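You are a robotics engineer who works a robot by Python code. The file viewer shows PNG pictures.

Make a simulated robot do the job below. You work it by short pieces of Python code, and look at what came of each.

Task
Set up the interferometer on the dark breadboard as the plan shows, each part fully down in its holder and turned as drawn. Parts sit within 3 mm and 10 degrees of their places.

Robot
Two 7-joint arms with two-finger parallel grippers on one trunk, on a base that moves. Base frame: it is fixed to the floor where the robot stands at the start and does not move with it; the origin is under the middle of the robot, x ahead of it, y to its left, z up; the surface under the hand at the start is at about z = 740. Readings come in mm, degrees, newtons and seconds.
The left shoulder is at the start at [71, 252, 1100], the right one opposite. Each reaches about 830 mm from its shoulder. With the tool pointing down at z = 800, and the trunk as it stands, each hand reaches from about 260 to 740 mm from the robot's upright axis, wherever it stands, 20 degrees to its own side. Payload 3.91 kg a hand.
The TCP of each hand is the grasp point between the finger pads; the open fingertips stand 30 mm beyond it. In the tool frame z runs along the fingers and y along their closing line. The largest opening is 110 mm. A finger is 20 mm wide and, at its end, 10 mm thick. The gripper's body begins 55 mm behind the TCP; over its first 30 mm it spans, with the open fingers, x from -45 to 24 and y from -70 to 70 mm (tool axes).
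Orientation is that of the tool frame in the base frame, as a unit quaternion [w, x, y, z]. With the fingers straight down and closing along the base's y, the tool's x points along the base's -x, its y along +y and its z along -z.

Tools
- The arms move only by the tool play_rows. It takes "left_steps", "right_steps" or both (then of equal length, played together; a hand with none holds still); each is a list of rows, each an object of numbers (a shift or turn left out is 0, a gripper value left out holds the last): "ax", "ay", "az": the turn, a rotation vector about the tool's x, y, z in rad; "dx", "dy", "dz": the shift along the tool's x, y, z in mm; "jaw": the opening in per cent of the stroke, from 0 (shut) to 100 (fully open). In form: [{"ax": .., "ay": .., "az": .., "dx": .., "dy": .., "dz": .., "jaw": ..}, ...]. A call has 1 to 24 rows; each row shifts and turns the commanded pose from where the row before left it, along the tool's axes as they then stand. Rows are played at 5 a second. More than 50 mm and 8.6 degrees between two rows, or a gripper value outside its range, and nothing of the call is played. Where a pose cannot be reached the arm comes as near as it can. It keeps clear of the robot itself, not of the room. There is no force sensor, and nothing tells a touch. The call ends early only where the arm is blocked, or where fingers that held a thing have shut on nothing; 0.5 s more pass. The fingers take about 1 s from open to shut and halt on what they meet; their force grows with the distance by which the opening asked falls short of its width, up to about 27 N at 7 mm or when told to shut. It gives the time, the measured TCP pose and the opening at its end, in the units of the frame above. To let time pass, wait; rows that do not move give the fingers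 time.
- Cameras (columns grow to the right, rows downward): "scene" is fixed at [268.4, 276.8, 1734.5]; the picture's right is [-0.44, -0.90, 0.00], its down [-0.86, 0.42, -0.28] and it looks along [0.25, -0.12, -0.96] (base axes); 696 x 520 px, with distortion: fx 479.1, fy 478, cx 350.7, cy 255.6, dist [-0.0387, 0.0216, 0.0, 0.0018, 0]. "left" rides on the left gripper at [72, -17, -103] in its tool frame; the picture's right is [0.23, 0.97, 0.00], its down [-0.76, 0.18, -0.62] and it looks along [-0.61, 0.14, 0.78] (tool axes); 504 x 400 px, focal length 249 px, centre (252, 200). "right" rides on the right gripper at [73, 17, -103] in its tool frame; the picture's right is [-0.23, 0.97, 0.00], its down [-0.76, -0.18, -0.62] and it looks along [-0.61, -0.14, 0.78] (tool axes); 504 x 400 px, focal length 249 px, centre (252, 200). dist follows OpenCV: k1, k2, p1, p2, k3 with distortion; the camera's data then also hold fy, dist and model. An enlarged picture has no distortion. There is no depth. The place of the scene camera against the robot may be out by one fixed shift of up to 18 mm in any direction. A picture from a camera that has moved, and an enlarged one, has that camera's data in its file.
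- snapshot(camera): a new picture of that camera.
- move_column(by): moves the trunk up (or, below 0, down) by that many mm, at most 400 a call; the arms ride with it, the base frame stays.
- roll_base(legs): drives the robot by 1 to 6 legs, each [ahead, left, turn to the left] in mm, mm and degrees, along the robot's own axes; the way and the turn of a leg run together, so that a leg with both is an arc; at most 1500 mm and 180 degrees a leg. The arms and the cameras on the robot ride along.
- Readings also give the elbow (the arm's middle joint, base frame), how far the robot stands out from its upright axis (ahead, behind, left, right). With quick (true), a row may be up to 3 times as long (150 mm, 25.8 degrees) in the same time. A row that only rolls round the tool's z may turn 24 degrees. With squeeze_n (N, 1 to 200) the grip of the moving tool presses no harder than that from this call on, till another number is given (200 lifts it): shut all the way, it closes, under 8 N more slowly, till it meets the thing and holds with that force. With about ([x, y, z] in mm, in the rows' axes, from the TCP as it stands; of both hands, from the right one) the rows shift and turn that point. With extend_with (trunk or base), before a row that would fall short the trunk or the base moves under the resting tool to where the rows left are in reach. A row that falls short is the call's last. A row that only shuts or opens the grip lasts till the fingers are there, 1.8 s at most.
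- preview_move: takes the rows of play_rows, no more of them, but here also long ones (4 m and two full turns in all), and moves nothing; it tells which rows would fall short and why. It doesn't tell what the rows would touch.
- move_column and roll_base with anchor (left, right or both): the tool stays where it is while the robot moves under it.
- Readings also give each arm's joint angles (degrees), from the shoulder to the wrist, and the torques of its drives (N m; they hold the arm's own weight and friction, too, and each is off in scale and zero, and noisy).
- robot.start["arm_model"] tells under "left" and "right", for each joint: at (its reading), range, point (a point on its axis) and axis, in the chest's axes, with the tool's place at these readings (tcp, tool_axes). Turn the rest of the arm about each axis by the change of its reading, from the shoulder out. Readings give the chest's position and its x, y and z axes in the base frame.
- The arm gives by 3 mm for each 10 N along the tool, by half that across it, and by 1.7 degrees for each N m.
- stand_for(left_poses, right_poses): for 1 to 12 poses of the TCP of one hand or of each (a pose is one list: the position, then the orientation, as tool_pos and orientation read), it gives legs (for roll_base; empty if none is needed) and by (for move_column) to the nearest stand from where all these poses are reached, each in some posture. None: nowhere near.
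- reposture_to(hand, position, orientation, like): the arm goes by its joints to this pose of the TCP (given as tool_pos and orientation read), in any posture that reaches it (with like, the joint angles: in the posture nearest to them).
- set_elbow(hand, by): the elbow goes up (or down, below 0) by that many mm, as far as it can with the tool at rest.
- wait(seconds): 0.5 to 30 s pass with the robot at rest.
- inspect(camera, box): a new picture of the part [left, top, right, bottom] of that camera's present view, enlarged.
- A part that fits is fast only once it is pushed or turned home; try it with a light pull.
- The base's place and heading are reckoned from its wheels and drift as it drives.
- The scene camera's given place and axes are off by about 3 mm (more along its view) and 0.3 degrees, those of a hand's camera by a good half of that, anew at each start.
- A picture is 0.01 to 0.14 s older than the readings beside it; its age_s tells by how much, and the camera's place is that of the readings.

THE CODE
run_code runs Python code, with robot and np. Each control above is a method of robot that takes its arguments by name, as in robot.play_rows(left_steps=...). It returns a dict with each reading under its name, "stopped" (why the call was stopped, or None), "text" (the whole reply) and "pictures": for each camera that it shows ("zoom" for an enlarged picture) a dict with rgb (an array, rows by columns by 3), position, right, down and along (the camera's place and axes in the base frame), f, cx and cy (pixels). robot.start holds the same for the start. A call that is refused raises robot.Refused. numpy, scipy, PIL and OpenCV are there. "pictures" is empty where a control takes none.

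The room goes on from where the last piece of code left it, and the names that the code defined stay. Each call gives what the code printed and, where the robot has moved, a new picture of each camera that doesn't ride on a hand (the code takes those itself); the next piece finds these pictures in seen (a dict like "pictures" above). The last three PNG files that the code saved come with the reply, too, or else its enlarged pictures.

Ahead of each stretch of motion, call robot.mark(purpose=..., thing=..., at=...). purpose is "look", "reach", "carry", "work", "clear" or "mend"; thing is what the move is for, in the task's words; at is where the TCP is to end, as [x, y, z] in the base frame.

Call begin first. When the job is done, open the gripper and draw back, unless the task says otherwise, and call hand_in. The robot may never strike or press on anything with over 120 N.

Request:
begin()

```text
The code runs in /workdir/runs/start0.
t: 0.0
left_tool_pos: [356.2, 244.5, 1006.5]
left_orientation: [0.001, 0.0, 1.0, 0.0]
left_gripper_width: 109.8
left_joint angles: [103.5, 54.7, -50.2, 135.0, -77.5, 115.2, -100.1]
left_joint torques: [12.83, 2.23, 4.37, -1.33, 0.03, -0.03, -0.07]
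left_elbow: [283.1, 513.6, 1060.6]
right_tool_pos: [294.1, -59.4, 988.4]
right_orientation: [-0.001, 0.0, 1.0, 0.0]
right_gripper_width: 109.9
right_joint angles: [107.7, 16.4, -62.9, 134.5, 98.4, -114.9, 117.2]
right_joint torques: [15.32, -0.14, 6.93, -0.63, -0.1, -0.22, 0.12]
right_elbow: [392.9, -319.8, 1046.6]
trunk travel left (down, up): [-365.0, 149.0]
robot x, y, heading: [-2.0, 2.4, -0.1]
stands out: [460.0, 302.0, 585.0, 398.0]
chest position: [53.3, -0.4, 1110.6]
chest axes: [[0.8684, 0.0, -0.4959], [0.0, 1.0, 0.0], [0.4959, 0.0, 0.8684]]
at 0 s; pictures: scene
```

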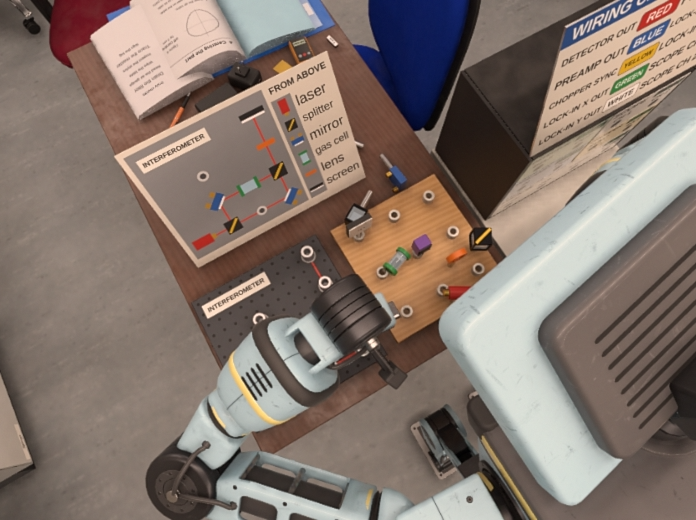

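```python
from PIL import Image
import json
def save(p,name):
    Image.fromarray(p['rgb']).save(name)
r=robot.inspect(camera='scene',box=[105,45,375,275])
print(r['text']); save(r['pictures']['zoom'],'plan.png'); planz=r['pictures']['zoom']
print({k:v for k,v in planz.items() if k!='rgb'}, planz['rgb'].shape)
L0=robot.snapshot(camera='left')['pictures']['left']; save(L0,'l.png')
R0=robot.snapshot(camera='right')['pictures']['right']; save(R0,'r.png')
print({k:v for k,v in L0.items() if k!='rgb'})
print(robot.start.keys()); print(robot.start['arm_model'])
```

```text
2.21 times; it has an f, cx and cy of its own
{'position': array([ 268.4,  276.8, 1734.5]), 'right': array([-0.4356, -0.9001,  0.    ]), 'down': array([-0.8648,  0.4186, -0.2772]), 'along': array([ 0.2495, -0.1208, -0.9608]), 'f': 1058.7, 'cx': 597.2, 'cy': 473.7, 'age_s': 0.04} (517, 696, 3)
{'position': array([ 283.2,  227.1, 1107.9]), 'right': array([-0.2297,  0.9733, -0.0012]), 'down': array([0.7616, 0.1805, 0.6225]), 'along': array([ 0.6061,  0.142 , -0.7826]), 'f': 249.3, 'cx': 252.0, 'cy': 200.0, 'age_s': 0.025}
dict_keys(['stopped', 'text', 't', 'left_tool_pos', 'left_orientation', 'left_gripper_width', 'left_joint angles', 'left_joint torques', 'left_elbow', 'right_tool_pos', 'right_orientation', 'right_gripper_width', 'right_joint angles', 'right_joint torques', 'right_elbow', 'trunk travel left (down, up)', 'robot x, y, heading', 'stands out', 'chest position', 'chest axes', 'pictures', 'arm_model'])
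{'left': {'at': [103.46, 54.68, -50.17, 134.99, -77.49, 115.16, -100.15], 'range': [[-66.0, 170.0], [-23.0, 147.0], [-147.0, 147.0], [2.0, 144.0], [-164.0, 164.0], [-115.0, 115.0], [-172.0, 172.0]], 'point': [[20.0, 182.0, 0.0], [20.0, 252.0, 0.0], [76.1, 333.5, 13.4], [220.9, 510.2, 67.8], [235.5, 430.6, 131.1], [220.5, 244.5, 224.8], [247.8, 244.5, 177.0]], 'axis': [[0.0, -1.0, 0.0], [-0.2327, 0.0, 0.9726], [-0.5622, -0.816, -0.1345], [0.687, -0.3703, -0.6252], [0.0719, 0.8908, -0.4486], [0.8548, 0.1768, 0.488], [-0.4958, 0.0, 0.8684]], 'slides': [False, False, False, False, False, False, False], 'tcp': [314.7, 244.5, 59.8], 'tool_axes': [[-0.8684, -0.0006, -0.4958], [-0.0005, 1.0, -0.0003], [0.4958, 0.0, -0.8684]]}, 'right': {'at': [107.72, 16.35, -62.94, 134.51, 98.4, -114.86, 117.24], 'range': [[-66.0, 170.0], [-23.0, 147.0], [-147.0, 147.0], [2.0, 144.0], [-164.0, 164.0], [-115.0, 115.0], [-172.0, 172.0]], 'point': [[20.0, -182.0, 0.0], [20.0, -252.0, 0.0], [111.3, -280.1, 29.2], [327.2, -320.1, 112.5], [292.9, -228.8, 145.1], [174.0, -60.3, 178.2], [201.3, -60.3, 130.5]], 'axis': [[0.0, -1.0, 0.0], [0.3044, 0.0, -0.9525], [0.914, -0.2816, 0.2921], [-0.3931, -0.4366, 0.8093], [-0.5692, 0.8068, 0.1588], [0.7718, 0.4577, 0.4413], [0.4964, 0.0, -0.8681]], 'slides': [False, False, False, False, False, False, False], 'tcp': [268.3, -60.3, 13.3], 'tool_axes': [[-0.8681, 0.0, -0.4964], [0.0, 1.0, 0.0], [0.4964, 0.0, -0.8681]]}}
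at 0 s; pictures: plan.png, l.png, r.png
```

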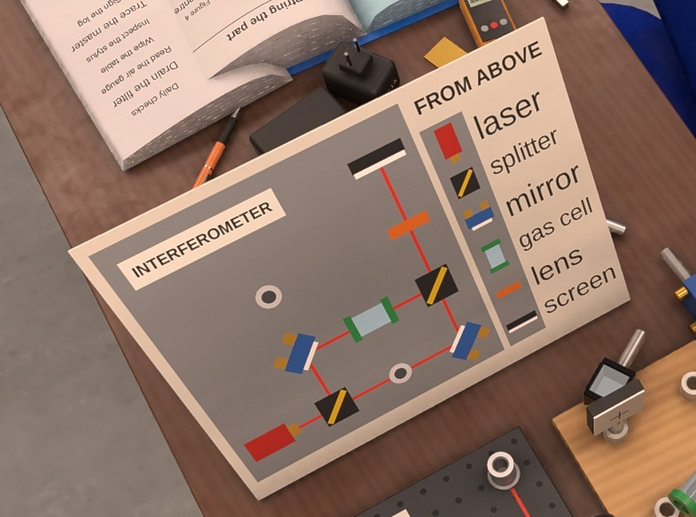

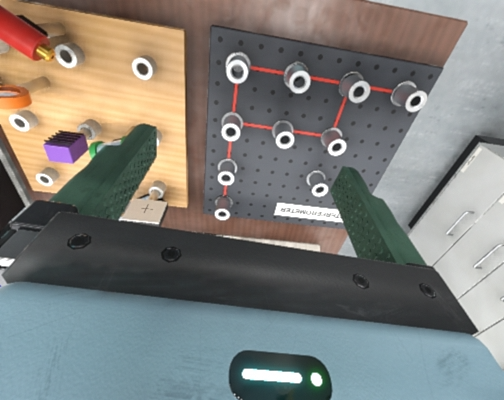

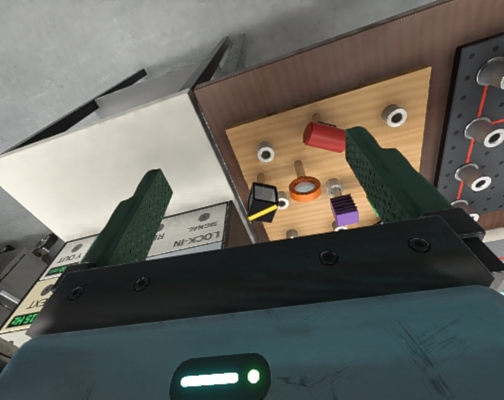

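```python
def zoom(cam,box,name):
    p=robot.inspect(camera=cam,box=box)['pictures']['zoom']; save(p,name); return p
S0=robot.start['pictures']['scene']; print({k:v for k,v in S0.items() if k!='rgb'})
Z1=zoom('scene',[320,150,520,345],'z1.png')
Z2=zoom('scene',[330,150,430,250],'z2.png')
Z3=zoom('scene',[410,205,510,305],'z3.png')
```

```text
{'position': array([ 268.4,  276.8, 1734.5]), 'right': array([-0.4356, -0.9001,  0.    ]), 'down': array([-0.8648,  0.4186, -0.2772]), 'along': array([ 0.2495, -0.1208, -0.9608]), 'f': 479.1, 'cx': 350.7, 'cy': 255.6, 'fy': 478.0, 'dist': array([-0.0387,  0.0216,  0.    ,  0.0018,  0.    ]), 'model': 'radial', 'age_s': 0.04}
at 0 s; pictures: z1.png, z2.png, z3.png
```

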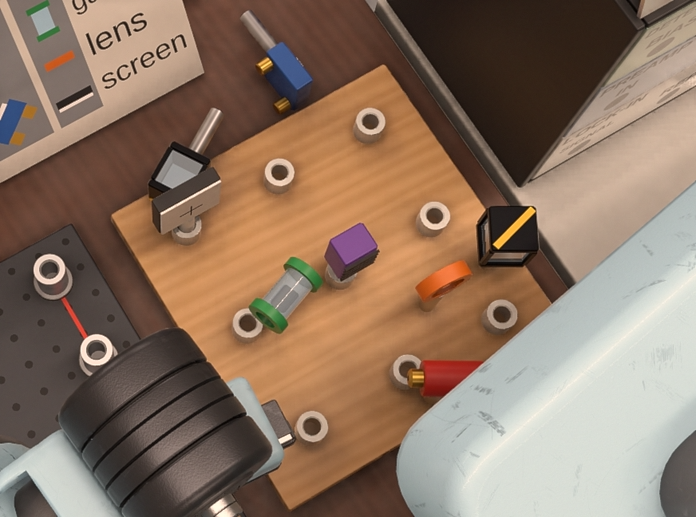

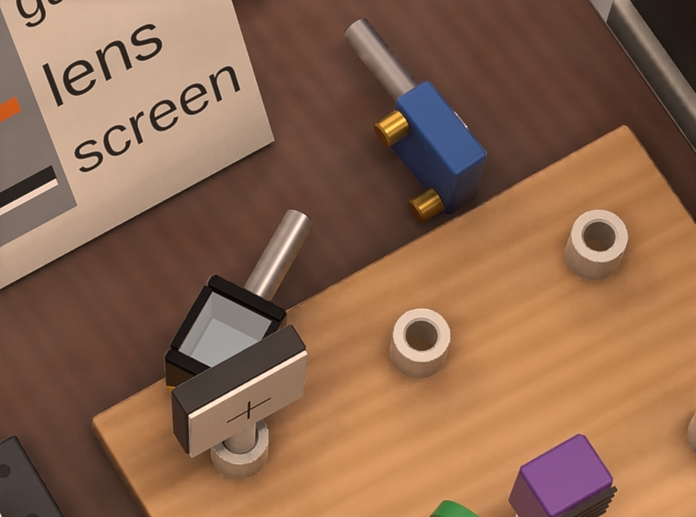

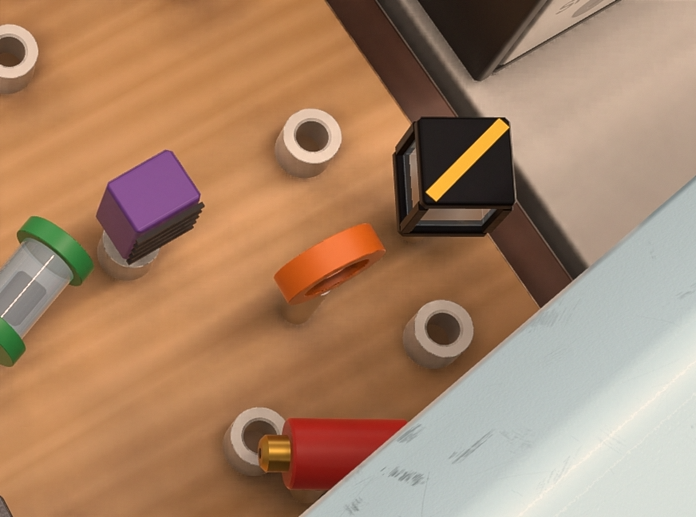

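```python
ZL1=zoom('left',[195,10,455,240],'z1.png')
ZL2=zoom('left',[0,0,220,230],'z2.png')
ZR1=zoom('right',[215,60,445,250],'z3.png')
```

```text
at 0 s; pictures: z1.png, z2.png, z3.png
```

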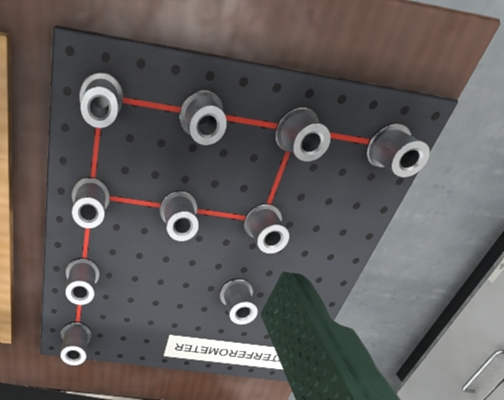

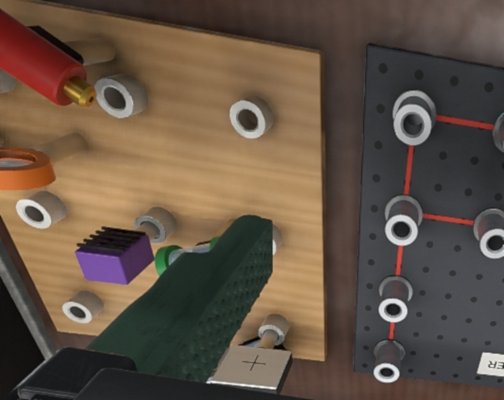

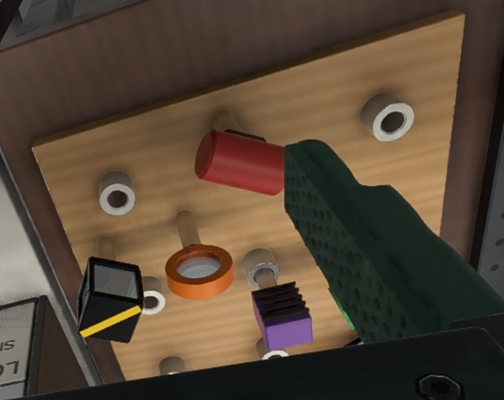

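```python
Z4=zoom('scene',[360,225,450,325],'z1.png')
Z5=zoom('scene',[190,10,370,130],'z2.png')
ZR2=zoom('right',[235,105,365,235],'z3.png')
```

```text
at 0 s; pictures: z1.png, z2.png, z3.png
```

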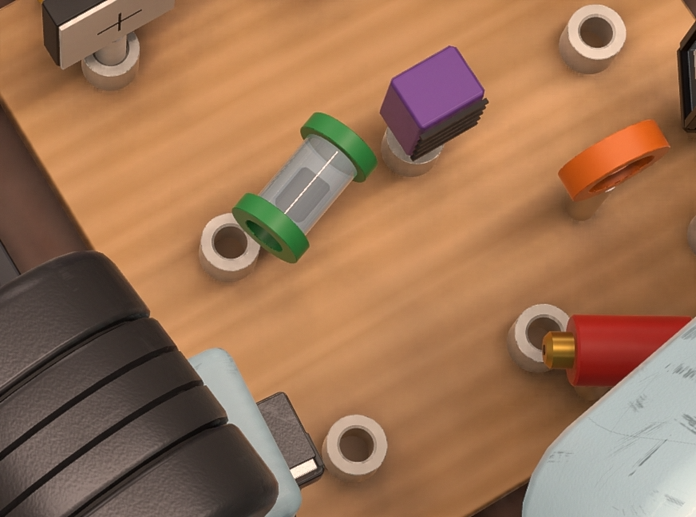

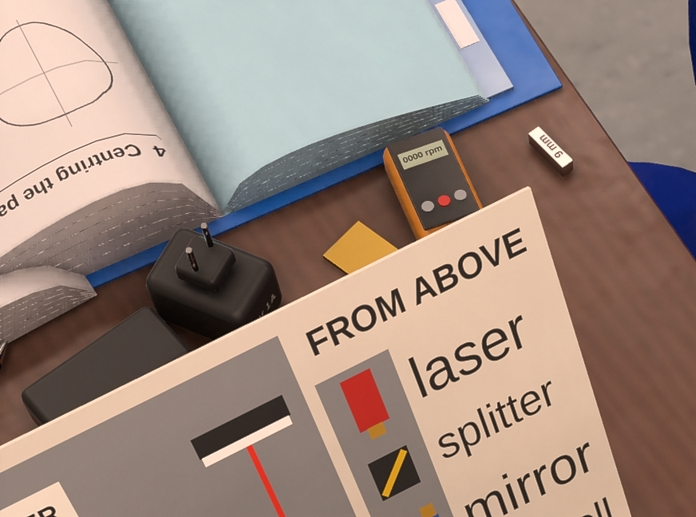

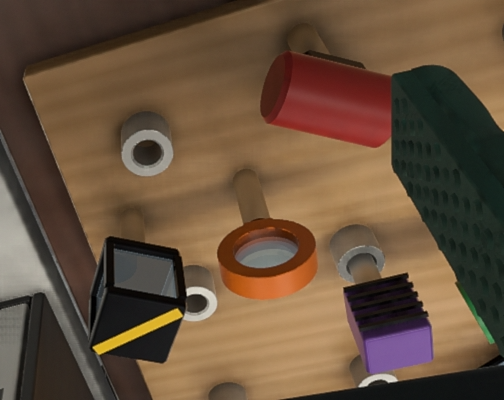

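```python
Z6=zoom('scene',[180,150,310,260],'z1.png')
Z7=zoom('scene',[225,85,345,200],'z2.png')
Z8=zoom('scene',[180,220,420,460],'z3.png')
```

```text
at 0 s; pictures: z1.png, z2.png, z3.png
```

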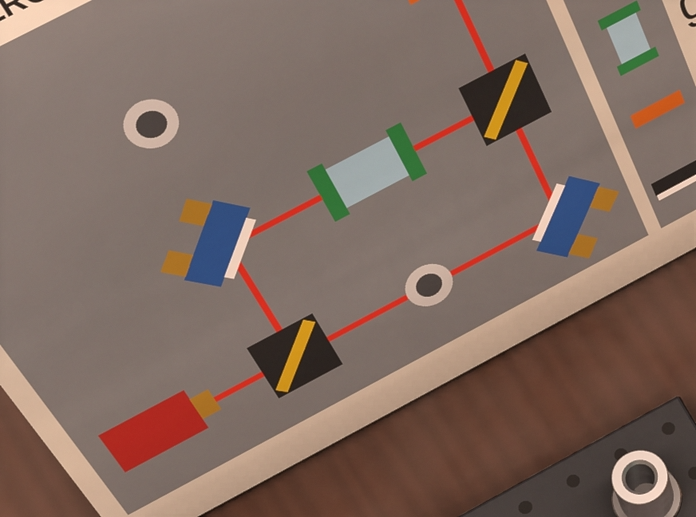

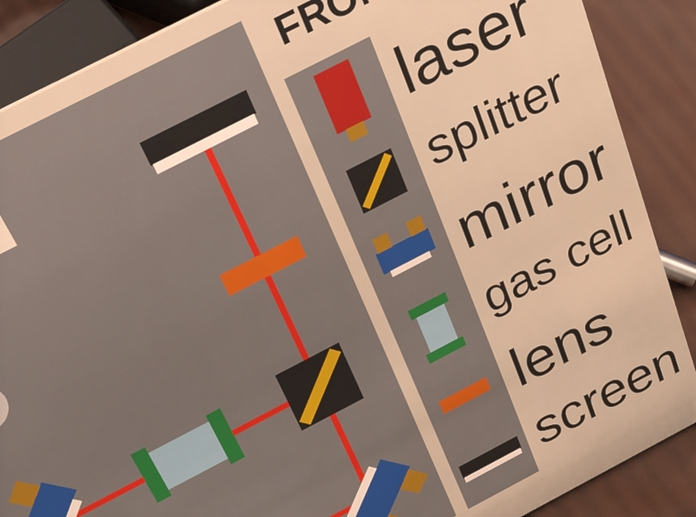

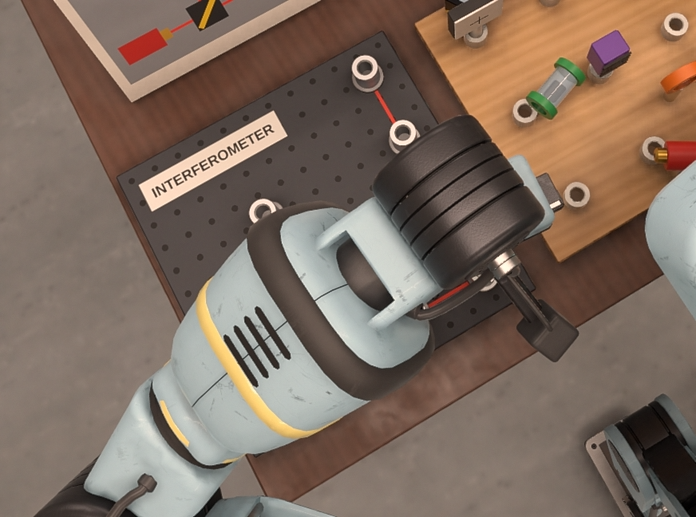

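```python
import cv2
from scipy.spatial.transform import Rotation as Rot
from scipy.optimize import least_squares
np.set_printoptions(precision=1,suppress=True,linewidth=150)
def ray(p,u,v):
    if 'dist' in p:
        K=np.array([[p['f'],0,p['cx']],[0,p['fy'],p['cy']],[0,0,1]])
        x,y=cv2.undistortPoints(np.array([[[u,v]]],float),K,np.array(p['dist']))[0,0]
    else:
        x=(u-p['cx'])/p['f']; y=(v-p['cy'])/p['f']
    d=np.array(p['along'])+x*np.array(p['right'])+y*np.array(p['down'])
    return np.array(p['position'],float), d/np.linalg.norm(d)
def atz(p,u,v,z):
    o,d=ray(p,u,v); return o+d*(z-o[2])/d[2]
def proj(p,X):
    X=np.array(X,float)-p['position']; z=X@p['along']; x=X@p['right']/z; y=X@p['down']/z
    if 'dist' in p:
        k1,k2,p1,p2,k3=p['dist']; r2=x*x+y*y; s=1+k1*r2+k2*r2*r2
        x,y=x*s+2*p1*x*y+p2*(r2+2*x*x), y*s+p1*(r2+2*y*y)+2*p2*x*y
    return np.stack([p['cx']+p['f']*x,p['cy']+p.get('fy',p['f'])*y],-1)
def tri(*obs):
    A=np.zeros((3,3));b=np.zeros(3);rs=[]
    for p,u,v in obs:
        o,d=ray(p,u,v); M=np.eye(3)-np.outer(d,d); A+=M; b+=M@o; rs.append((o,M))
    X=np.linalg.solve(A,b)
    return X,np.array([np.linalg.norm(M@(X-o)) for o,M in rs])
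print('screen holder',tri((Z1,49,269),(ZL1,73,355)))
print('lens holder',tri((Z1,96,351),(ZL1,80,292)))
print('spare holder',tri((Z8,263,210),(ZL1,243,312)))
print('tray NL',tri((Z1,312,426),(ZL2,247,119),(ZR1,393,121)), tri((ZL2,247,119),(ZR1,393,121)))
print('tray NM',tri((Z1,407,369),(ZL2,114,97)))
print('tray NR',tri((Z1,501,314),(ZR1,117,198)))
print('tray MR',tri((Z1,434,215),(ZL2,34,213),(ZR1,151,301)))
print('tray FM',tri((Z1,279,172),(ZL2,77,311)))
print('tray corner NL',tri((Z1,289,508),(ZL2,321,53),(ZR1,464,15)), tri((ZL2,321,53),(ZR1,464,15)))
print('tray corner FL',tri((Z1,111,215),(ZL2,325,361)))
print('board FR',tri((Z1,72,225),(ZL1,41,354)))
Z9=zoom('scene',[325,115,405,195],'z1.png')
```

```text
screen holder (array([554.8, 238.8, 808.7]), array([2.6, 2.6]))
lens holder (array([479. , 233.6, 817.1]), array([2.2, 2.2]))
spare holder (array([472.4, 375.3, 808. ]), array([0.4, 0.4]))
tray NL (array([369. , 110. , 782.3]), array([7. , 6.1, 2.5])) (array([374.7, 112.5, 775.5]), array([0.1, 0.1]))
tray NM (array([377. ,  20.6, 771.8]), array([6.4, 6.4]))
tray NR (array([374.6, -60.3, 800.2]), array([0.1, 0.1]))
tray MR (array([475.4, -54.1, 781.4]), array([7.4, 6.4, 1.3]))
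tray FM (array([517.8,  38.5, 859.3]), array([22.4, 22.4]))
tray corner NL (array([323.4, 151.8, 761.4]), array([7.5, 5.9, 3.5])) (array([328.2, 155.2, 754.3]), array([0.9, 0.9]))
tray corner FL (array([586.2, 175.5, 772.5]), array([4.6, 4.6]))
board FR (array([590.6, 206.9, 776. ]), array([3.9, 3.9]))
at 0 s; pictures: z1.png
```

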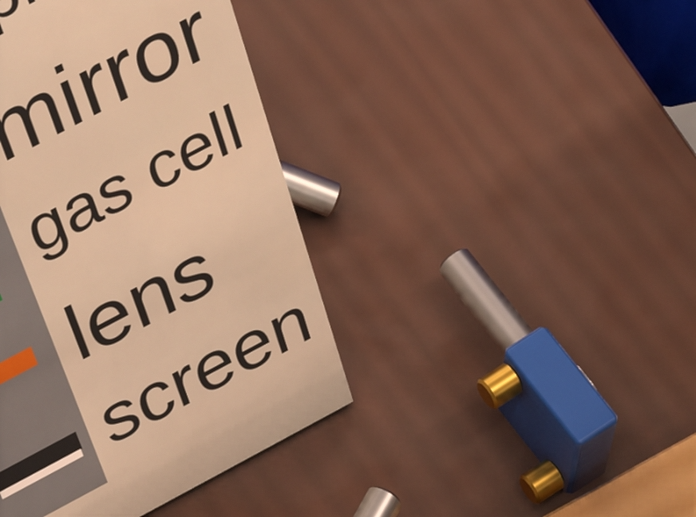

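```python
obs={'screenH':[(Z1,49,269),(ZL1,73,355)],
'lensH':[(Z1,96,351),(ZL1,80,292)],
'spareH':[(Z8,263,210),(ZL1,243,312)],
'NL':[(Z1,312,426),(ZL2,247,119),(ZR1,393,121)],
'NM':[(Z1,407,369),(ZL2,114,97)],
'NR':[(Z1,501,314),(ZR1,117,198)],
'MR':[(Z1,434,215),(ZL2,34,213),(ZR1,151,301)],
'FR':[(Z1,371,122),(ZL2,77,311)],
'cNL':[(Z1,289,508),(ZL2,321,53),(ZR1,464,15)],
'cFL':[(Z1,111,215),(ZL2,325,361)],
'bFR':[(Z1,72,225),(ZL1,41,354)]}
def isscene(p): return p['position'][2]>1600
def sh(p,s):
    q=dict(p); q['position']=np.array(p['position'])+s; return q
def res(s):
    out=[]
    for k,o in obs.items():
        oo=[(sh(p,s) if isscene(p) else p,u,v) for p,u,v in o]
        X,_=tri(*oo)
        for p,u,v in oo:
            O,d=ray(p,u,v); out+=list((np.eye(3)-np.outer(d,d))@(X-O))
    return np.array(out+list(s*0.05))
s=least_squares(res,np.zeros(3)).x; print(s)
for k,o in obs.items():
    print(k,tri(*[(sh(p,s) if isscene(p) else p,u,v) for p,u,v in o]))
def ortho(p,z,x0,x1,y0,y1,sc=2,name='o.png',grid=25):
    xs=np.arange(x1,x0,-1/sc); ys=np.arange(y1,y0,-1/sc)
    Y,X=np.meshgrid(ys,xs); P=np.stack([X,Y,np.full_like(X,z)],-1)
    uv=proj(p,P).astype(np.float32)
    im=cv2.remap(p['rgb'],uv[...,0],uv[...,1],cv2.INTER_CUBIC)
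    if grid:
        ov=im.copy()
        for x in np.arange(np.ceil(x0/grid)*grid,x1,grid):
            r=int(round((x1-x)*sc)); cv2.line(ov,(0,r),(im.shape[1],r),(0,255,255),1); cv2.putText(im,str(int(x)),(0,r),0,0.35,(255,255,0),1);cv2.putText(ov,str(int(x)),(0,r),0,0.35,(255,255,0),1)
        for y in np.arange(np.ceil(y0/grid)*grid,y1,grid):
            c=int(round((y1-y)*sc)); cv2.line(ov,(c,0),(c,im.shape[0]),(0,255,255),1); cv2.putText(im,str(int(y)),(c,10),0,0.35,(255,255,0),1);cv2.putText(ov,str(int(y)),(c,10),0,0.35,(255,255,0),1)
        im=cv2.addWeighted(im,0.75,ov,0.25,0)
    if name: Image.fromarray(im).save(name)
    return im
ortho(ZL1,752,270,660,180,530,name='z1.png')
```

```text
[10.9  7.6 -2.6]
screenH (array([571.4, 242.6, 789.7]), array([0.4, 0.4]))
lensH (array([495.9, 237.2, 790.9]), array([0.6, 0.6]))
spareH (array([487. , 385.6, 785.9]), array([0.5, 0.5]))
NL (array([374.6, 112.8, 775.3]), array([0.6, 0.3, 0.3]))
NM (array([381.4,  26.7, 776.3]), array([0.3, 0.3]))
NR (array([388.4, -61.6, 773.8]), array([0.2, 0.2]))
MR (array([482.5, -53.6, 774.7]), array([0.4, 0.1, 0.5]))
FR (array([575.8, -46.7, 774.5]), array([0.3, 0.3]))
cNL (array([328.1, 155.1, 754.5]), array([0.2, 1. , 0.9]))
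cFL (array([602. , 177.2, 754.8]), array([0.4, 0.4]))
bFR (array([607.1, 209.6, 757.6]), array([0.3, 0.3]))
at 0 s; pictures: z1.png
```

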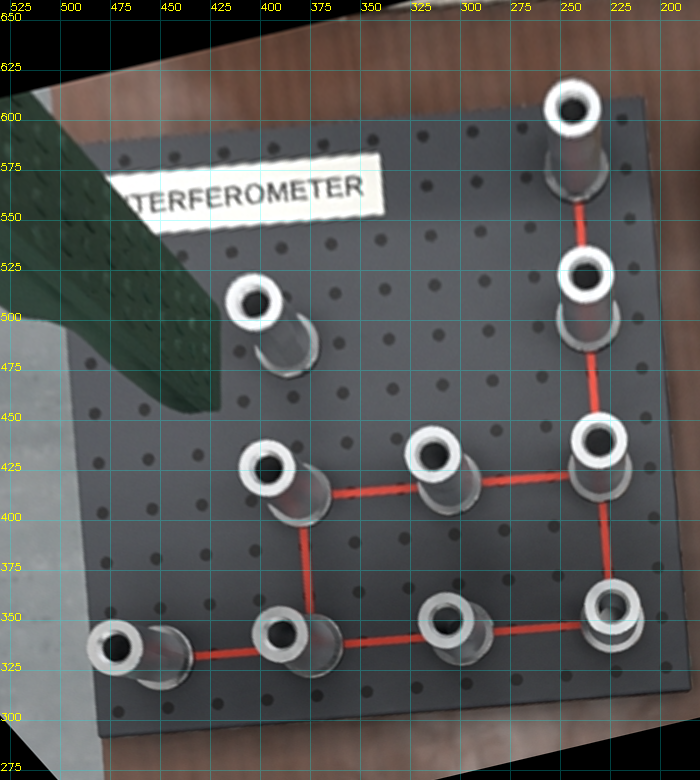

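```python
SS=s.copy()
def fix(p): 
    return sh(p,SS) if isscene(p) and abs(p['position'][0]-268.4)<0.2 else p
for n in ['S0','planz','Z1','Z2','Z3','Z4','Z5','Z6','Z7','Z8','Z9']: globals()[n]=fix(globals()[n])
def zoom(cam,box,name=None):
    p=fix(robot.inspect(camera=cam,box=[int(round(b)) for b in box])['pictures']['zoom'])
    if name: save(p,name)
    return p
def snap(cam,name=None):
    p=fix(robot.snapshot(camera=cam)['pictures'][cam])
    if name: save(p,name)
    return p
def zoomat(cam,full,X,half,name=None):
    u,v=proj(full,X); H,W=full['rgb'].shape[:2]; hw=half*W/H
    u=np.clip(u,hw,W-hw); v=np.clip(v,half,H-half)
    return zoom(cam,[u-hw,v-half,u+hw,v+half],name)
th=np.radians(4.3); ex=np.array([np.cos(th),np.sin(th),0]); ey=np.array([-np.sin(th),np.cos(th),0])
O=np.array([571.4,242.6,790])-225*ex
idx={'M1':(0,0),'sp1':(0,1),'BS1':(0,2),'laser':(0,3),'BS2':(1,0),'cell':(1,1),'M2':(1,2),'lens':(2,0),'sp2':(2,2),'screen':(3,0)}
ims=[];HZ={}
for k,(i,j) in idx.items():
    X=O+75*i*ex+75*j*ey
    p=zoomat('left',L0,X,34); HZ[k]=p
    im=ortho(p,790,X[0]-20,X[0]+20,X[1]-20,X[1]+20,sc=5,name=None,grid=0)
    cv2.circle(im,(100,100),62,(255,0,0),1);cv2.circle(im,(100,100),32,(255,0,0),1); ims.append(im); print(k,X)
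Image.fromarray(np.vstack([np.hstack(ims[:5]),np.hstack(ims[5:])])).save('z1.png')
for n,(u,v) in {'BL':(259,499),'BR':(629,299)}.items(): print(n,atz(planz,u,v,742))
for z in [800,850,900,950]:
    a=atz(planz,69,250,z);b=atz(planz,544,17,z);print(z,a,b,np.linalg.norm(a-b))
print('post end',atz(Z9,333,198,746),atz(Z9,287,180,747))
ortho(Z1,755,330,780,-150,250,name='z2.png')
```

```text
M1 [347.  225.7 790. ]
sp1 [341.4 300.5 790. ]
BS1 [335.8 375.3 790. ]
laser [330.2 450.1 790. ]
BS2 [421.8 231.4 790. ]
cell [416.2 306.1 790. ]
M2 [410.6 380.9 790. ]
lens [496.6 237.  790. ]
sp2 [485.4 386.6 790. ]
screen [571.4 242.6 790. ]
Traceback (most recent call last):
  File "code8", line 27, in <module>
    Image.fromarray(np.vstack([np.hstack(ims[:5]),np.hstack(ims[5:])])).save('z1.png')
                    ~~~~~~~~~^^^^^^^^^^^^^^^^^^^^^^^^^^^^^^^^^^^^^^^^^
ValueError: all the input array dimensions except for the concatenation axis must match exactly, but along dimension 1, the array at index 0 has size 1000 and the array at index 1 has size 1001
at 0 s; pictures: 025_zoom.png, 026_zoom.png, 027_zoom.png
```

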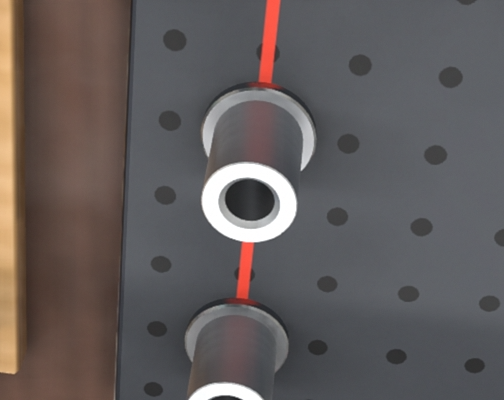

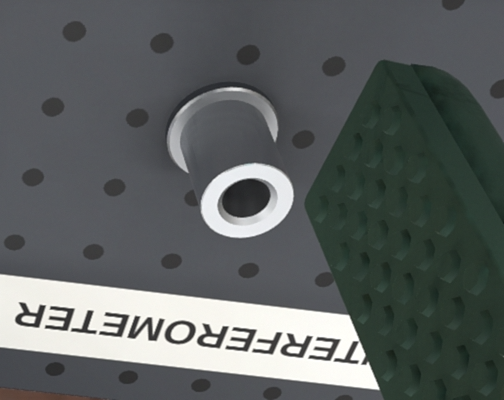

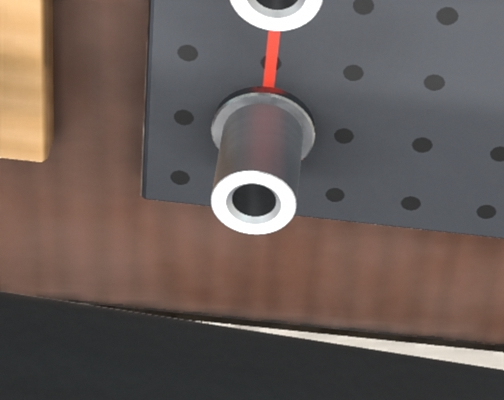

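```python
ims=[i[:200,:200] for i in ims]
Image.fromarray(np.vstack([np.hstack(ims[:5]),np.hstack(ims[5:])])).save('z1.png')
for n,(u,v) in {'BL':(259,499),'BR':(629,299)}.items(): print(n,atz(planz,u,v,742))
for z in [800,850,900,950]:
    a=atz(planz,69,250,z);b=atz(planz,544,17,z);print(z,a,b,np.linalg.norm(a-b))
print('post end',atz(Z9,333,198,746),atz(Z9,287,180,747))
ortho(Z1,755,330,780,-150,250,name='z2.png')
ortho(S0,740,100,1200,-500,600,sc=0.8,name='z3.png',grid=100)
```

```text
BL [655.9 465.2 742. ]
BR [689.5  49.7 742. ]
800 [950.3 532.1 800. ] [993.3   0.6 800. ] 533.2257818102879
850 [914.3 518.8 850. ] [955.   15.8 850. ] 504.6174642115067
900 [878.3 505.5 900. ] [916.7  31.  900. ] 476.0091466127254
950 [842.3 492.2 950. ] [878.4  46.3 950. ] 447.40082901394413
post end [761.   20.8 746. ] [774.1  32.7 747. ]
at 0 s; pictures: z1.png, z2.png, z3.png
```

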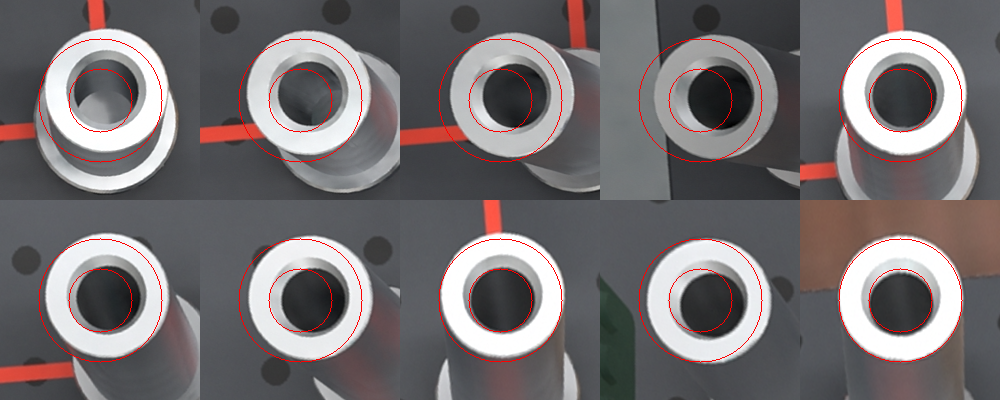

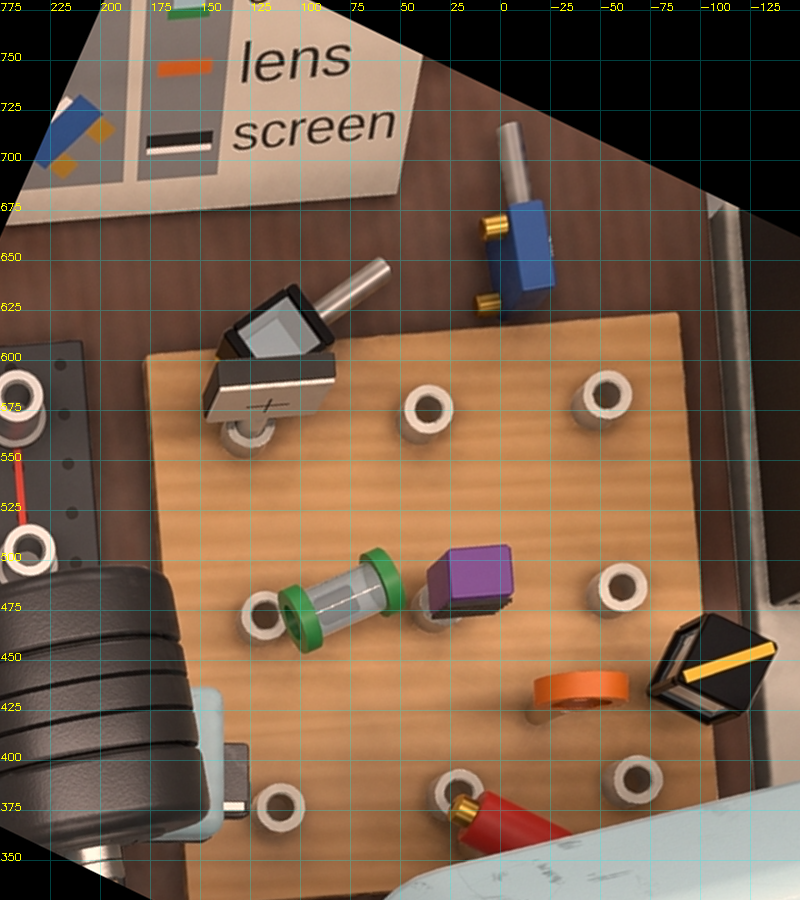

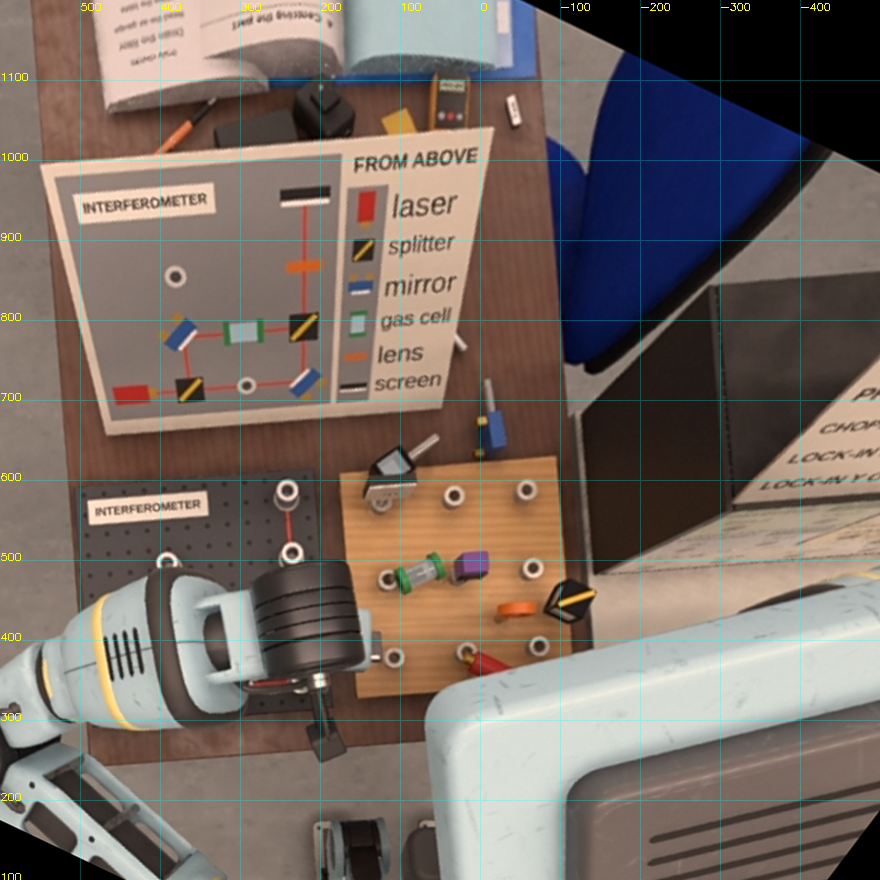

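```python
def views(X,hs=44,hh=34,name='z1.png'):
    a=zoomat('scene',S0,X,hs); b=zoomat('left',L0,X,hh); c=zoomat('right',R0,X,hh)
    return a,b,c
def sv(ps):
    for i,p in enumerate(ps): save(p,'z%d.png'%(i+1))
Vlaser=views([355,20,810],hh=50); sv(Vlaser)
```

```text
at 0 s; pictures: z1.png, z2.png, z3.png
```

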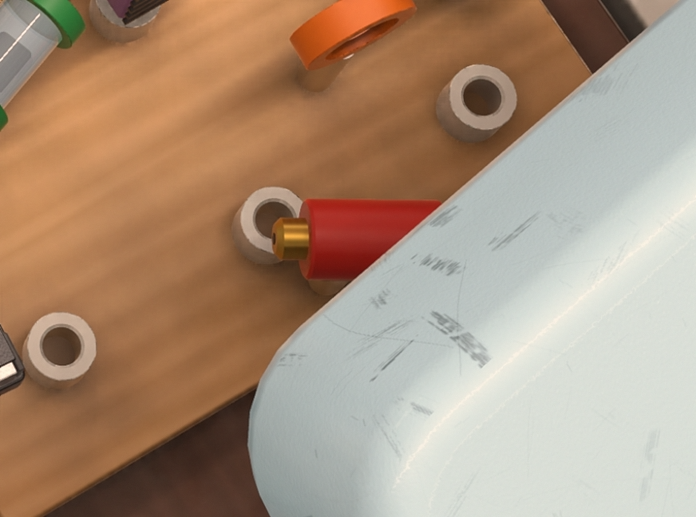

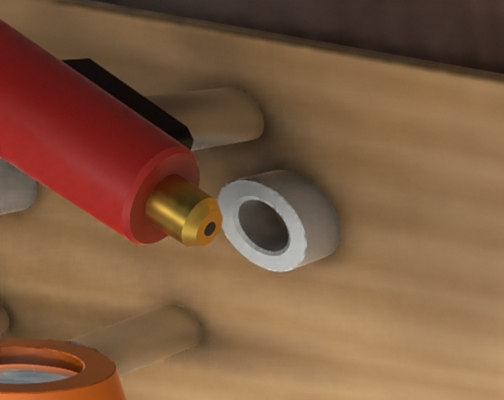

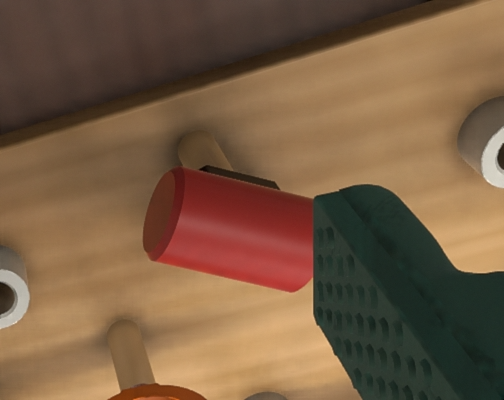

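```python
Vlens=views([425,-35,805],hh=50); sv(Vlens)
```

```text
at 0 s; pictures: z1.png, z2.png, z3.png
```

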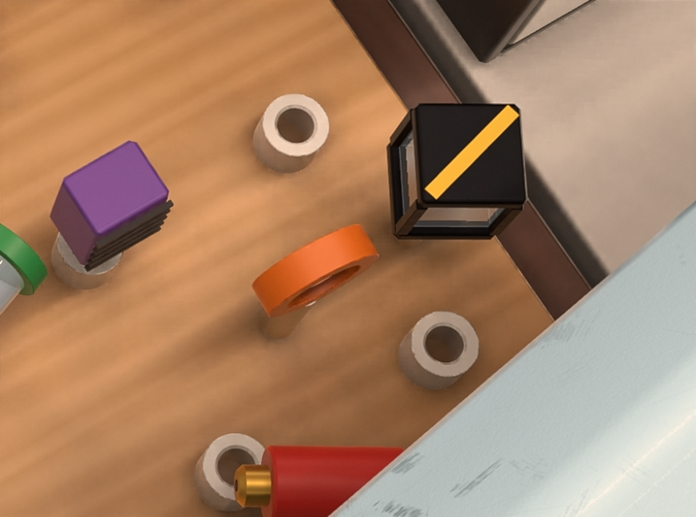

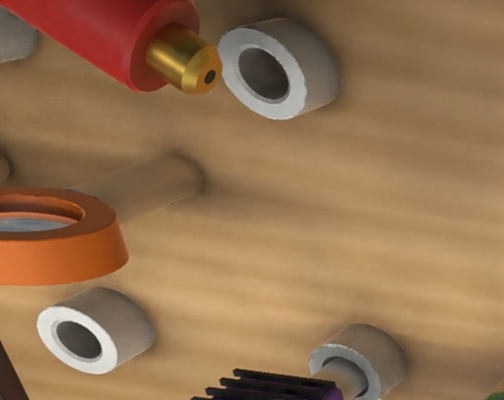

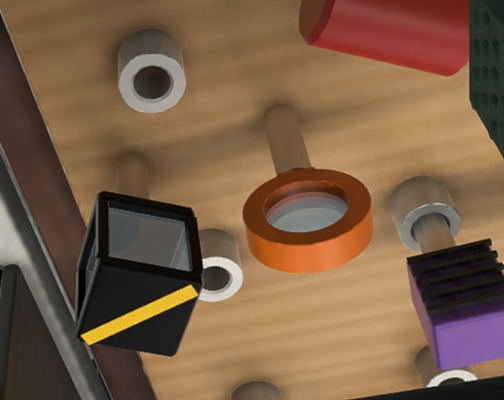

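```python
Vscr=views([540,110,805],hh=50); sv(Vscr)
```

```text
at 0 s; pictures: z1.png, z2.png, z3.png
```

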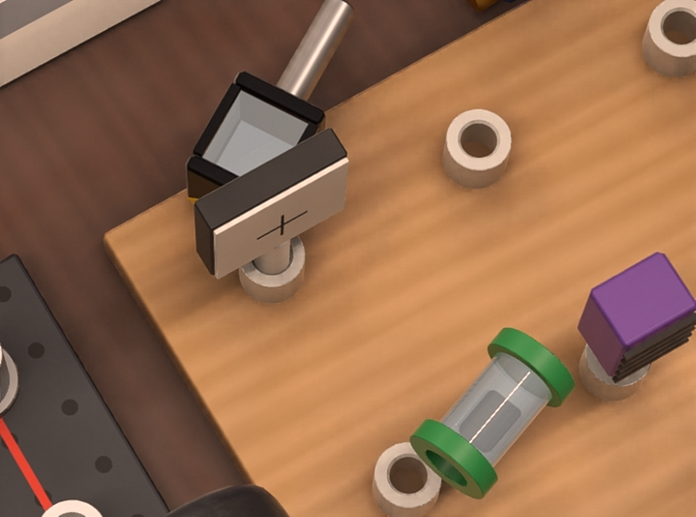

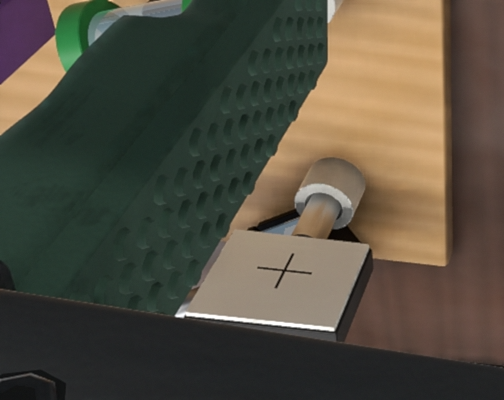

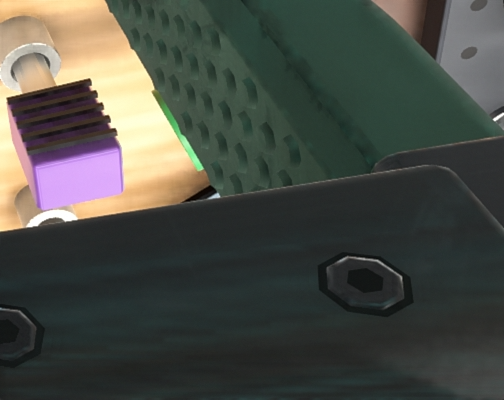

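```python
a,b,c=Vlaser
print('laser nozzle',tri((a,275,239),(b,210,229)))
print('laser post base',atz(b,238,113,755),atz(c,200,152,755))
print('laser rear centre',[atz(c,161,213,z) for z in (815,820)])
print('laser front centre',[atz(b,163,196,z) for z in (815,820)])
a,b,c=Vlens
print('lens post base',atz(a,281,321,755),atz(b,180,175,755),atz(c,282,121,755))
print('lens front centre',tri((a,322,284),(c,307,206)))
print('BS stripe ends',tri((a,429,194),(c,194,290)),tri((a,515,110),(c,86,340)))
print('BS top corners',tri((a,416,105),(c,175,355)),tri((a,526,203),(c,92,268)))
print('BS bottom corner',tri((a,394,237),(c,193,209)),tri((a,494,238),(c,100,192)))
print('BS post base',atz(c,132,167,755))
print('purple top', tri((a,135,142),(Vscr[2],37,208)))
a,b,c=Vscr
print('screen cross',tri((a,282,225),(b,285,271)))
print('screen top corners',tri((a,213,237),(b,334,330)),tri((a,347,159),(b,186,314)))
print('screen bottom corners',tri((a,217,277),(b,369,245)),tri((a,345,200),(b,232,231)))
print('screen back top',atz(a,195,203,838),atz(a,331,128,838))
print('screen holder',atz(a,272,262,775),atz(b,324,206,775))
print('cell',atz(a,447,467,817),atz(a,500,408,828))
```

```text
laser nozzle (array([370.4,  42.8, 825.2]), array([0.8, 0.8]))
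laser post base [358.6  13.1 755. ] [360.6  15.9 755. ]
laser rear centre [array([351. ,  -6.9, 815. ]), array([348.6,  -7.5, 820. ])]
laser front centre [array([369. ,  26.8, 815. ]), array([367.5,  30.3, 820. ])]
lens post base [423.  -19.9 755. ] [425.9 -19.3 755. ] [427.4 -17.1 755. ]
lens front centre (array([418.5, -17.6, 823.7]), array([0.5, 0.5]))
BS stripe ends (array([426.9, -58.1, 845.5]), array([0.8, 0.8])) (array([439.3, -97.4, 847.1]), array([0.1, 0.1]))
BS top corners (array([456. , -69.9, 843.8]), array([0.2, 0.2])) (array([410.6, -87. , 844.6]), array([1.9, 1.9]))
BS bottom corner (array([425.4, -55.1, 803.7]), array([0.5, 0.5])) (array([409.7, -85.3, 805.6]), array([0.4, 0.4]))
BS post base [434.8 -78.  755. ]
purple top (array([487.2,  19.1, 839. ]), array([1.1, 1.1]))
screen cross (array([556. , 128.2, 823.9]), array([0.1, 0.1]))
screen top corners (array([553.6, 154.8, 852. ]), array([0.6, 0.6])) (array([559.5, 102.8, 850.1]), array([0., 0.]))
screen bottom corners (array([555.3, 153.3, 802.1]), array([0.1, 0.1])) (array([561.9, 100.2, 800.5]), array([0.2, 0.2]))
screen back top [571.6 153.5 838. ] [575.8 100.1 838. ]
screen holder [559.9 129.1 775. ] [562.4 128.1 775. ]
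cell [456.7 114.9 817. ] [464.9  91.8 828. ]
at 0 s; pictures: none, as the robot has not moved
```

```python
AM=robot.start['arm_model']; st=dict(robot.start)
def q2R(q): return Rot.from_quat([q[1],q[2],q[3],q[0]]).as_matrix()
def R2q(R):
    x,y,z,w=Rot.from_matrix(R).as_quat(); return [float(w),float(x),float(y),float(z)]
def rv(v): return Rot.from_rotvec(v).as_matrix()
def Rz(d): return rv([0,0,np.radians(d)])
def U(az,el=0):
    a,e=np.radians([az,el]); return np.array([np.cos(a)*np.cos(e),np.sin(a)*np.cos(e),np.sin(e)])
RD=np.diag([-1.,1,-1])
def Rt(yaw,tilt=0):
    # yaw 0: camera toward -x. tilt>0: fingers point toward azimuth yaw (camera on low side)
    return Rz(yaw)@rv([0,-np.radians(tilt),0])@RD
def fk(h,q,chest=None):
    m=AM[h]; R=np.eye(3); t=np.zeros(3); pts=[]
    for i in range(7):
        p=np.array(m['point'][i]); a=np.array(m['axis'][i]); pts.append(R@p+t)
        Ri=rv(a/np.linalg.norm(a)*np.radians(q[i]-m['at'][i])); t=t+R@(p-Ri@p); R=R@Ri
    P=R@np.array(m['tcp'])+t; A=R@np.array(m['tool_axes']).T
    cp,C=chest if chest else (np.array(st['chest position']),np.array(st['chest axes']).T)
    return C@P+cp, C@A, np.array(pts)@C.T+cp
for h in('left','right'):
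    P,A,pts=fk(h,st[h+'_joint angles']); print(P,st[h+'_tool_pos']); print(pts)
def pl(P,R): return [float(x) for x in P]+R2q(R)
for n,P,R in [('A',[595,128,785],Rt(127,-30)),('B',[638,-3,775],Rt(185,-45)),('B0',[638,-3,775],Rt(5,30)),('C',[765,25,770],Rt(42,35))]:
    for h in ('left','right'):
        r=robot.stand_for(**{h+'_poses':[pl(P,R)]}); print(n,h,r['text'])
zoom('scene',[330,330,600,520],'z1.png');zoom('scene',[420,0,696,240],'z2.png');zoom('right',[0,30,300,300],'z3.png');
```

```text
[ 356.2  244.3 1006.5] [356.2, 244.5, 1006.5]
[[  70.7  181.6 1100.7]
 [  70.7  251.6 1100.7]
 [ 126.   333.1 1084.5]
 [ 278.7  509.9 1060.1]
 [ 322.8  430.3 1107.8]
 [ 356.2  244.1 1196.5]
 [ 356.2  244.2 1141.5]]
[293.2 -61.  989.2] [294.1, -59.4, 988.4]
[[  70.7 -182.4 1100.7]
 [  70.7 -252.4 1100.7]
 [ 164.4 -280.6 1080.7]
 [ 393.2 -320.8 1046. ]
 [ 379.6 -229.5 1091.3]
 [ 293.   -60.9 1179.1]
 [ 293.1  -60.9 1124.2]]
A left legs: []
by: 0.0
A right legs: [[75.0, 150.0, 0.0]]
by: -100.0
B left legs: []
by: -100.0
B right legs: []
by: -100.0
B0 left legs: []
by: -200.0
B0 right legs: []
by: -200.0
C left legs: [[0.0, 0.0, -30.0]]
by: -200.0
C right legs: [[0.0, 0.0, 30.0]]
by: -100.0
at 0 s; pictures: scene, z1.png, z2.png, z3.png
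```

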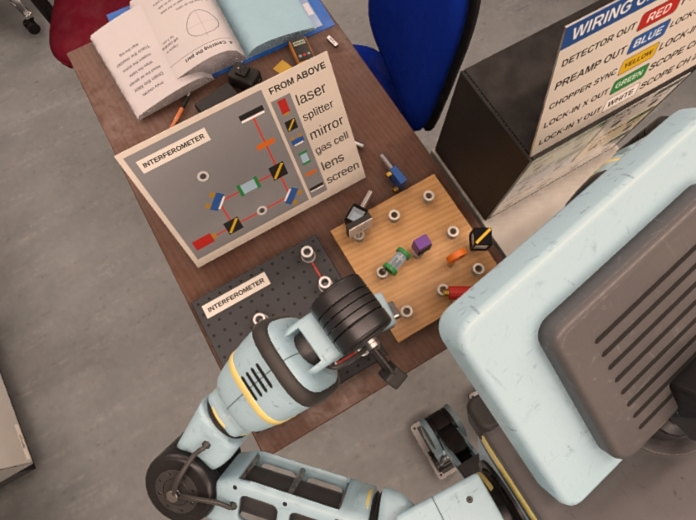

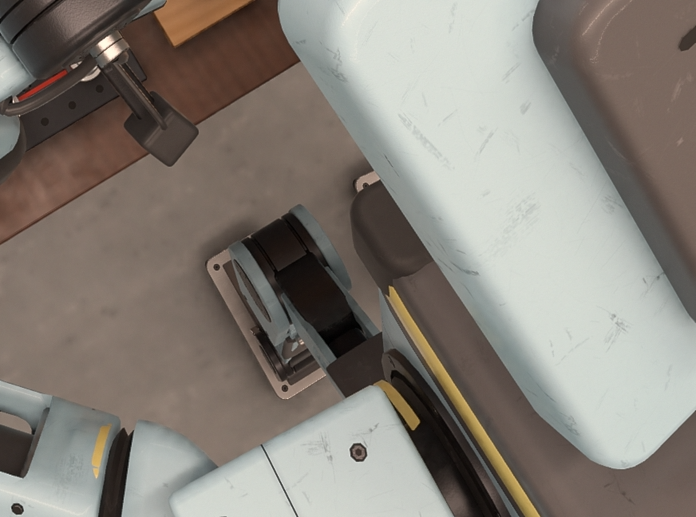

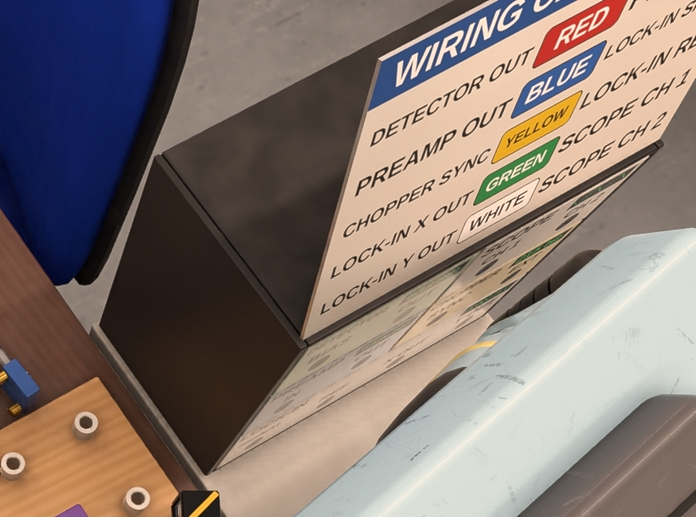

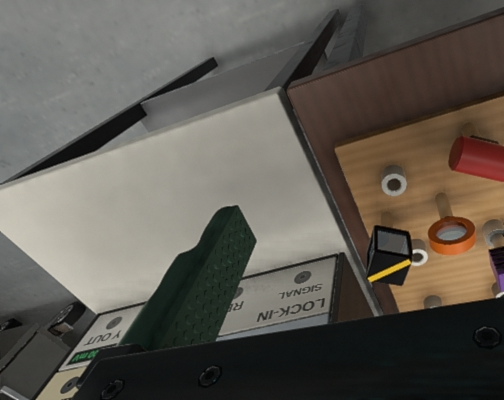

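```python
from scipy.spatial.transform import Slerp
CMD={h:[np.array(st[h+'_tool_pos']),q2R(st[h+'_orientation'])] for h in('left','right')}
def rows_from(P,R,poses):
    rows=[]
    for p in poses:
        P1,R1=np.array(p[0],float),p[1]
        d=R.T@(P1-P); a=Rot.from_matrix(R.T@R1).as_rotvec()
        row=dict(dx=d[0],dy=d[1],dz=d[2],ax=a[0],ay=a[1],az=a[2])
        if len(p)>2 and p[2] is not None: row['jaw']=np.clip(p[2]/1.1,0,100)
        rows.append({k:float(v) for k,v in row.items()}); P,R=P1,R1
    return rows
def prev(h,poses):
    r=robot.preview_move(**{h+'_steps':rows_from(*CMD[h],poses)}); return r
r=prev('left',[([565,128,950],Rt(5)),([565,128,840],Rt(5))]); print(r)
r=prev('left',[([640,-3,950],Rt(5,40)),([640,-3,775],Rt(5,40))]); print(r['text'])
r=prev('left',[([700,-3,950],Rt(42,35)),([765,25,770],Rt(42,35))]); print(r['text'])
r=prev('right',[([700,-3,950],Rt(42,35)),([765,25,770],Rt(42,35))]); print(r['text'])
r=prev('right',[([640,-3,950],Rt(5,40)),([640,-3,775],Rt(5,40))]); print(r['text'])
def ik(h,P,R,q0=None,chest=None,w=0.02):
    q0=np.array(st[h+'_joint angles'] if q0 is None else q0,float); rg=np.array(AM[h]['range'])
    q0=np.clip(q0,rg[:,0]+.01,rg[:,1]-.01)
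    def f(q):
        p,A,_=fk(h,q,chest); return np.r_[p-P,200*Rot.from_matrix(A@R.T).as_rotvec(),w*(q-q0)]
    s=least_squares(f,q0,bounds=(rg[:,0],rg[:,1]),max_nfev=60); return s.x,np.linalg.norm(s.fun[:6])
for h,P,R in [('left',[565,128,840],Rt(5)),('left',[433,-78,840],Rt(-27)),('left',[330,450,840],Rt(90)),('left',[640,-3,775],Rt(5,40)),('right',[640,-3,775],Rt(5,40)),('right',[422,231,840],Rt(4)),('right',[347,226,840],Rt(49)),('left',[595,128,785],Rt(-53,35))]:
    q,e=ik(h,np.array(P),R); print(h,P,q,round(e,1),fk(h,q)[2][3])
```

```text
{'stopped': None, 'text': 'every row is in reach', 'every row is in reach': '', 'pictures': {}}
every row is in reach
left hand would fall short: row 1, 2 (row 1: the arm would meet the robot's body; short by 9.0 mm and 1.0 degrees; no clear posture reaches the last pose from here; it does with the base 100.0 mm ahead and 0.0 to the left and the trunk moved by -150.0; with extend_with the robot looks for a place from which the rows are in reach)
right hand would fall short: row 2 (row 2: the arm is stretched; short by 42.0 mm and 0.0 degrees; the last pose is in reach with the trunk moved by -100.0 mm; with extend_with the robot looks for a place from which the rows are in reach)
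every row is in reach
left [565, 128, 840] [ 100.1   24.8  -72.6   84.5 -108.7   96.7 -119.2] 0.0 [ 369.4  365.3 1003.6]
left [433, -78, 840] [ 100.8    0.6  -81.4   90.1 -109.1   98.  -120.3] 0.0 [387.2 225.4 996.9]
left [330, 450, 840] [ 87.7  96.9 -74.4 128.2 -97.4  75.  -57.1] 0.0 [  65.5  585.4 1113.4]
left [640, -3, 775] [  97.7    6.1  -89.8   72.9 -150.6   72.9  -97.5] 0.0 [380.3 256.9 975.2]
right [640, -3, 775] [104.3   9.9 -99.7  77.   36.4 -62.5  80.7] 0.0 [ 390.2 -280.8 1007.1]
right [422, 231, 840] [108.2 -23.  -90.   61.5  78.2 -85.6  80.6] 16.9 [ 359.4  -94.8 1041.9]
right [347, 226, 840] [105.4 -23.  -90.   74.3  75.6 -90.1  48. ] 8.9 [ 356.1  -94.8 1027.6]
left [595, 128, 785] [ 120.7   35.3 -119.8   92.3  -95.7   25.9 -172. ] 0.4 [ 357.4  422.8 1090.7]
at 0 s; pictures: scene
```

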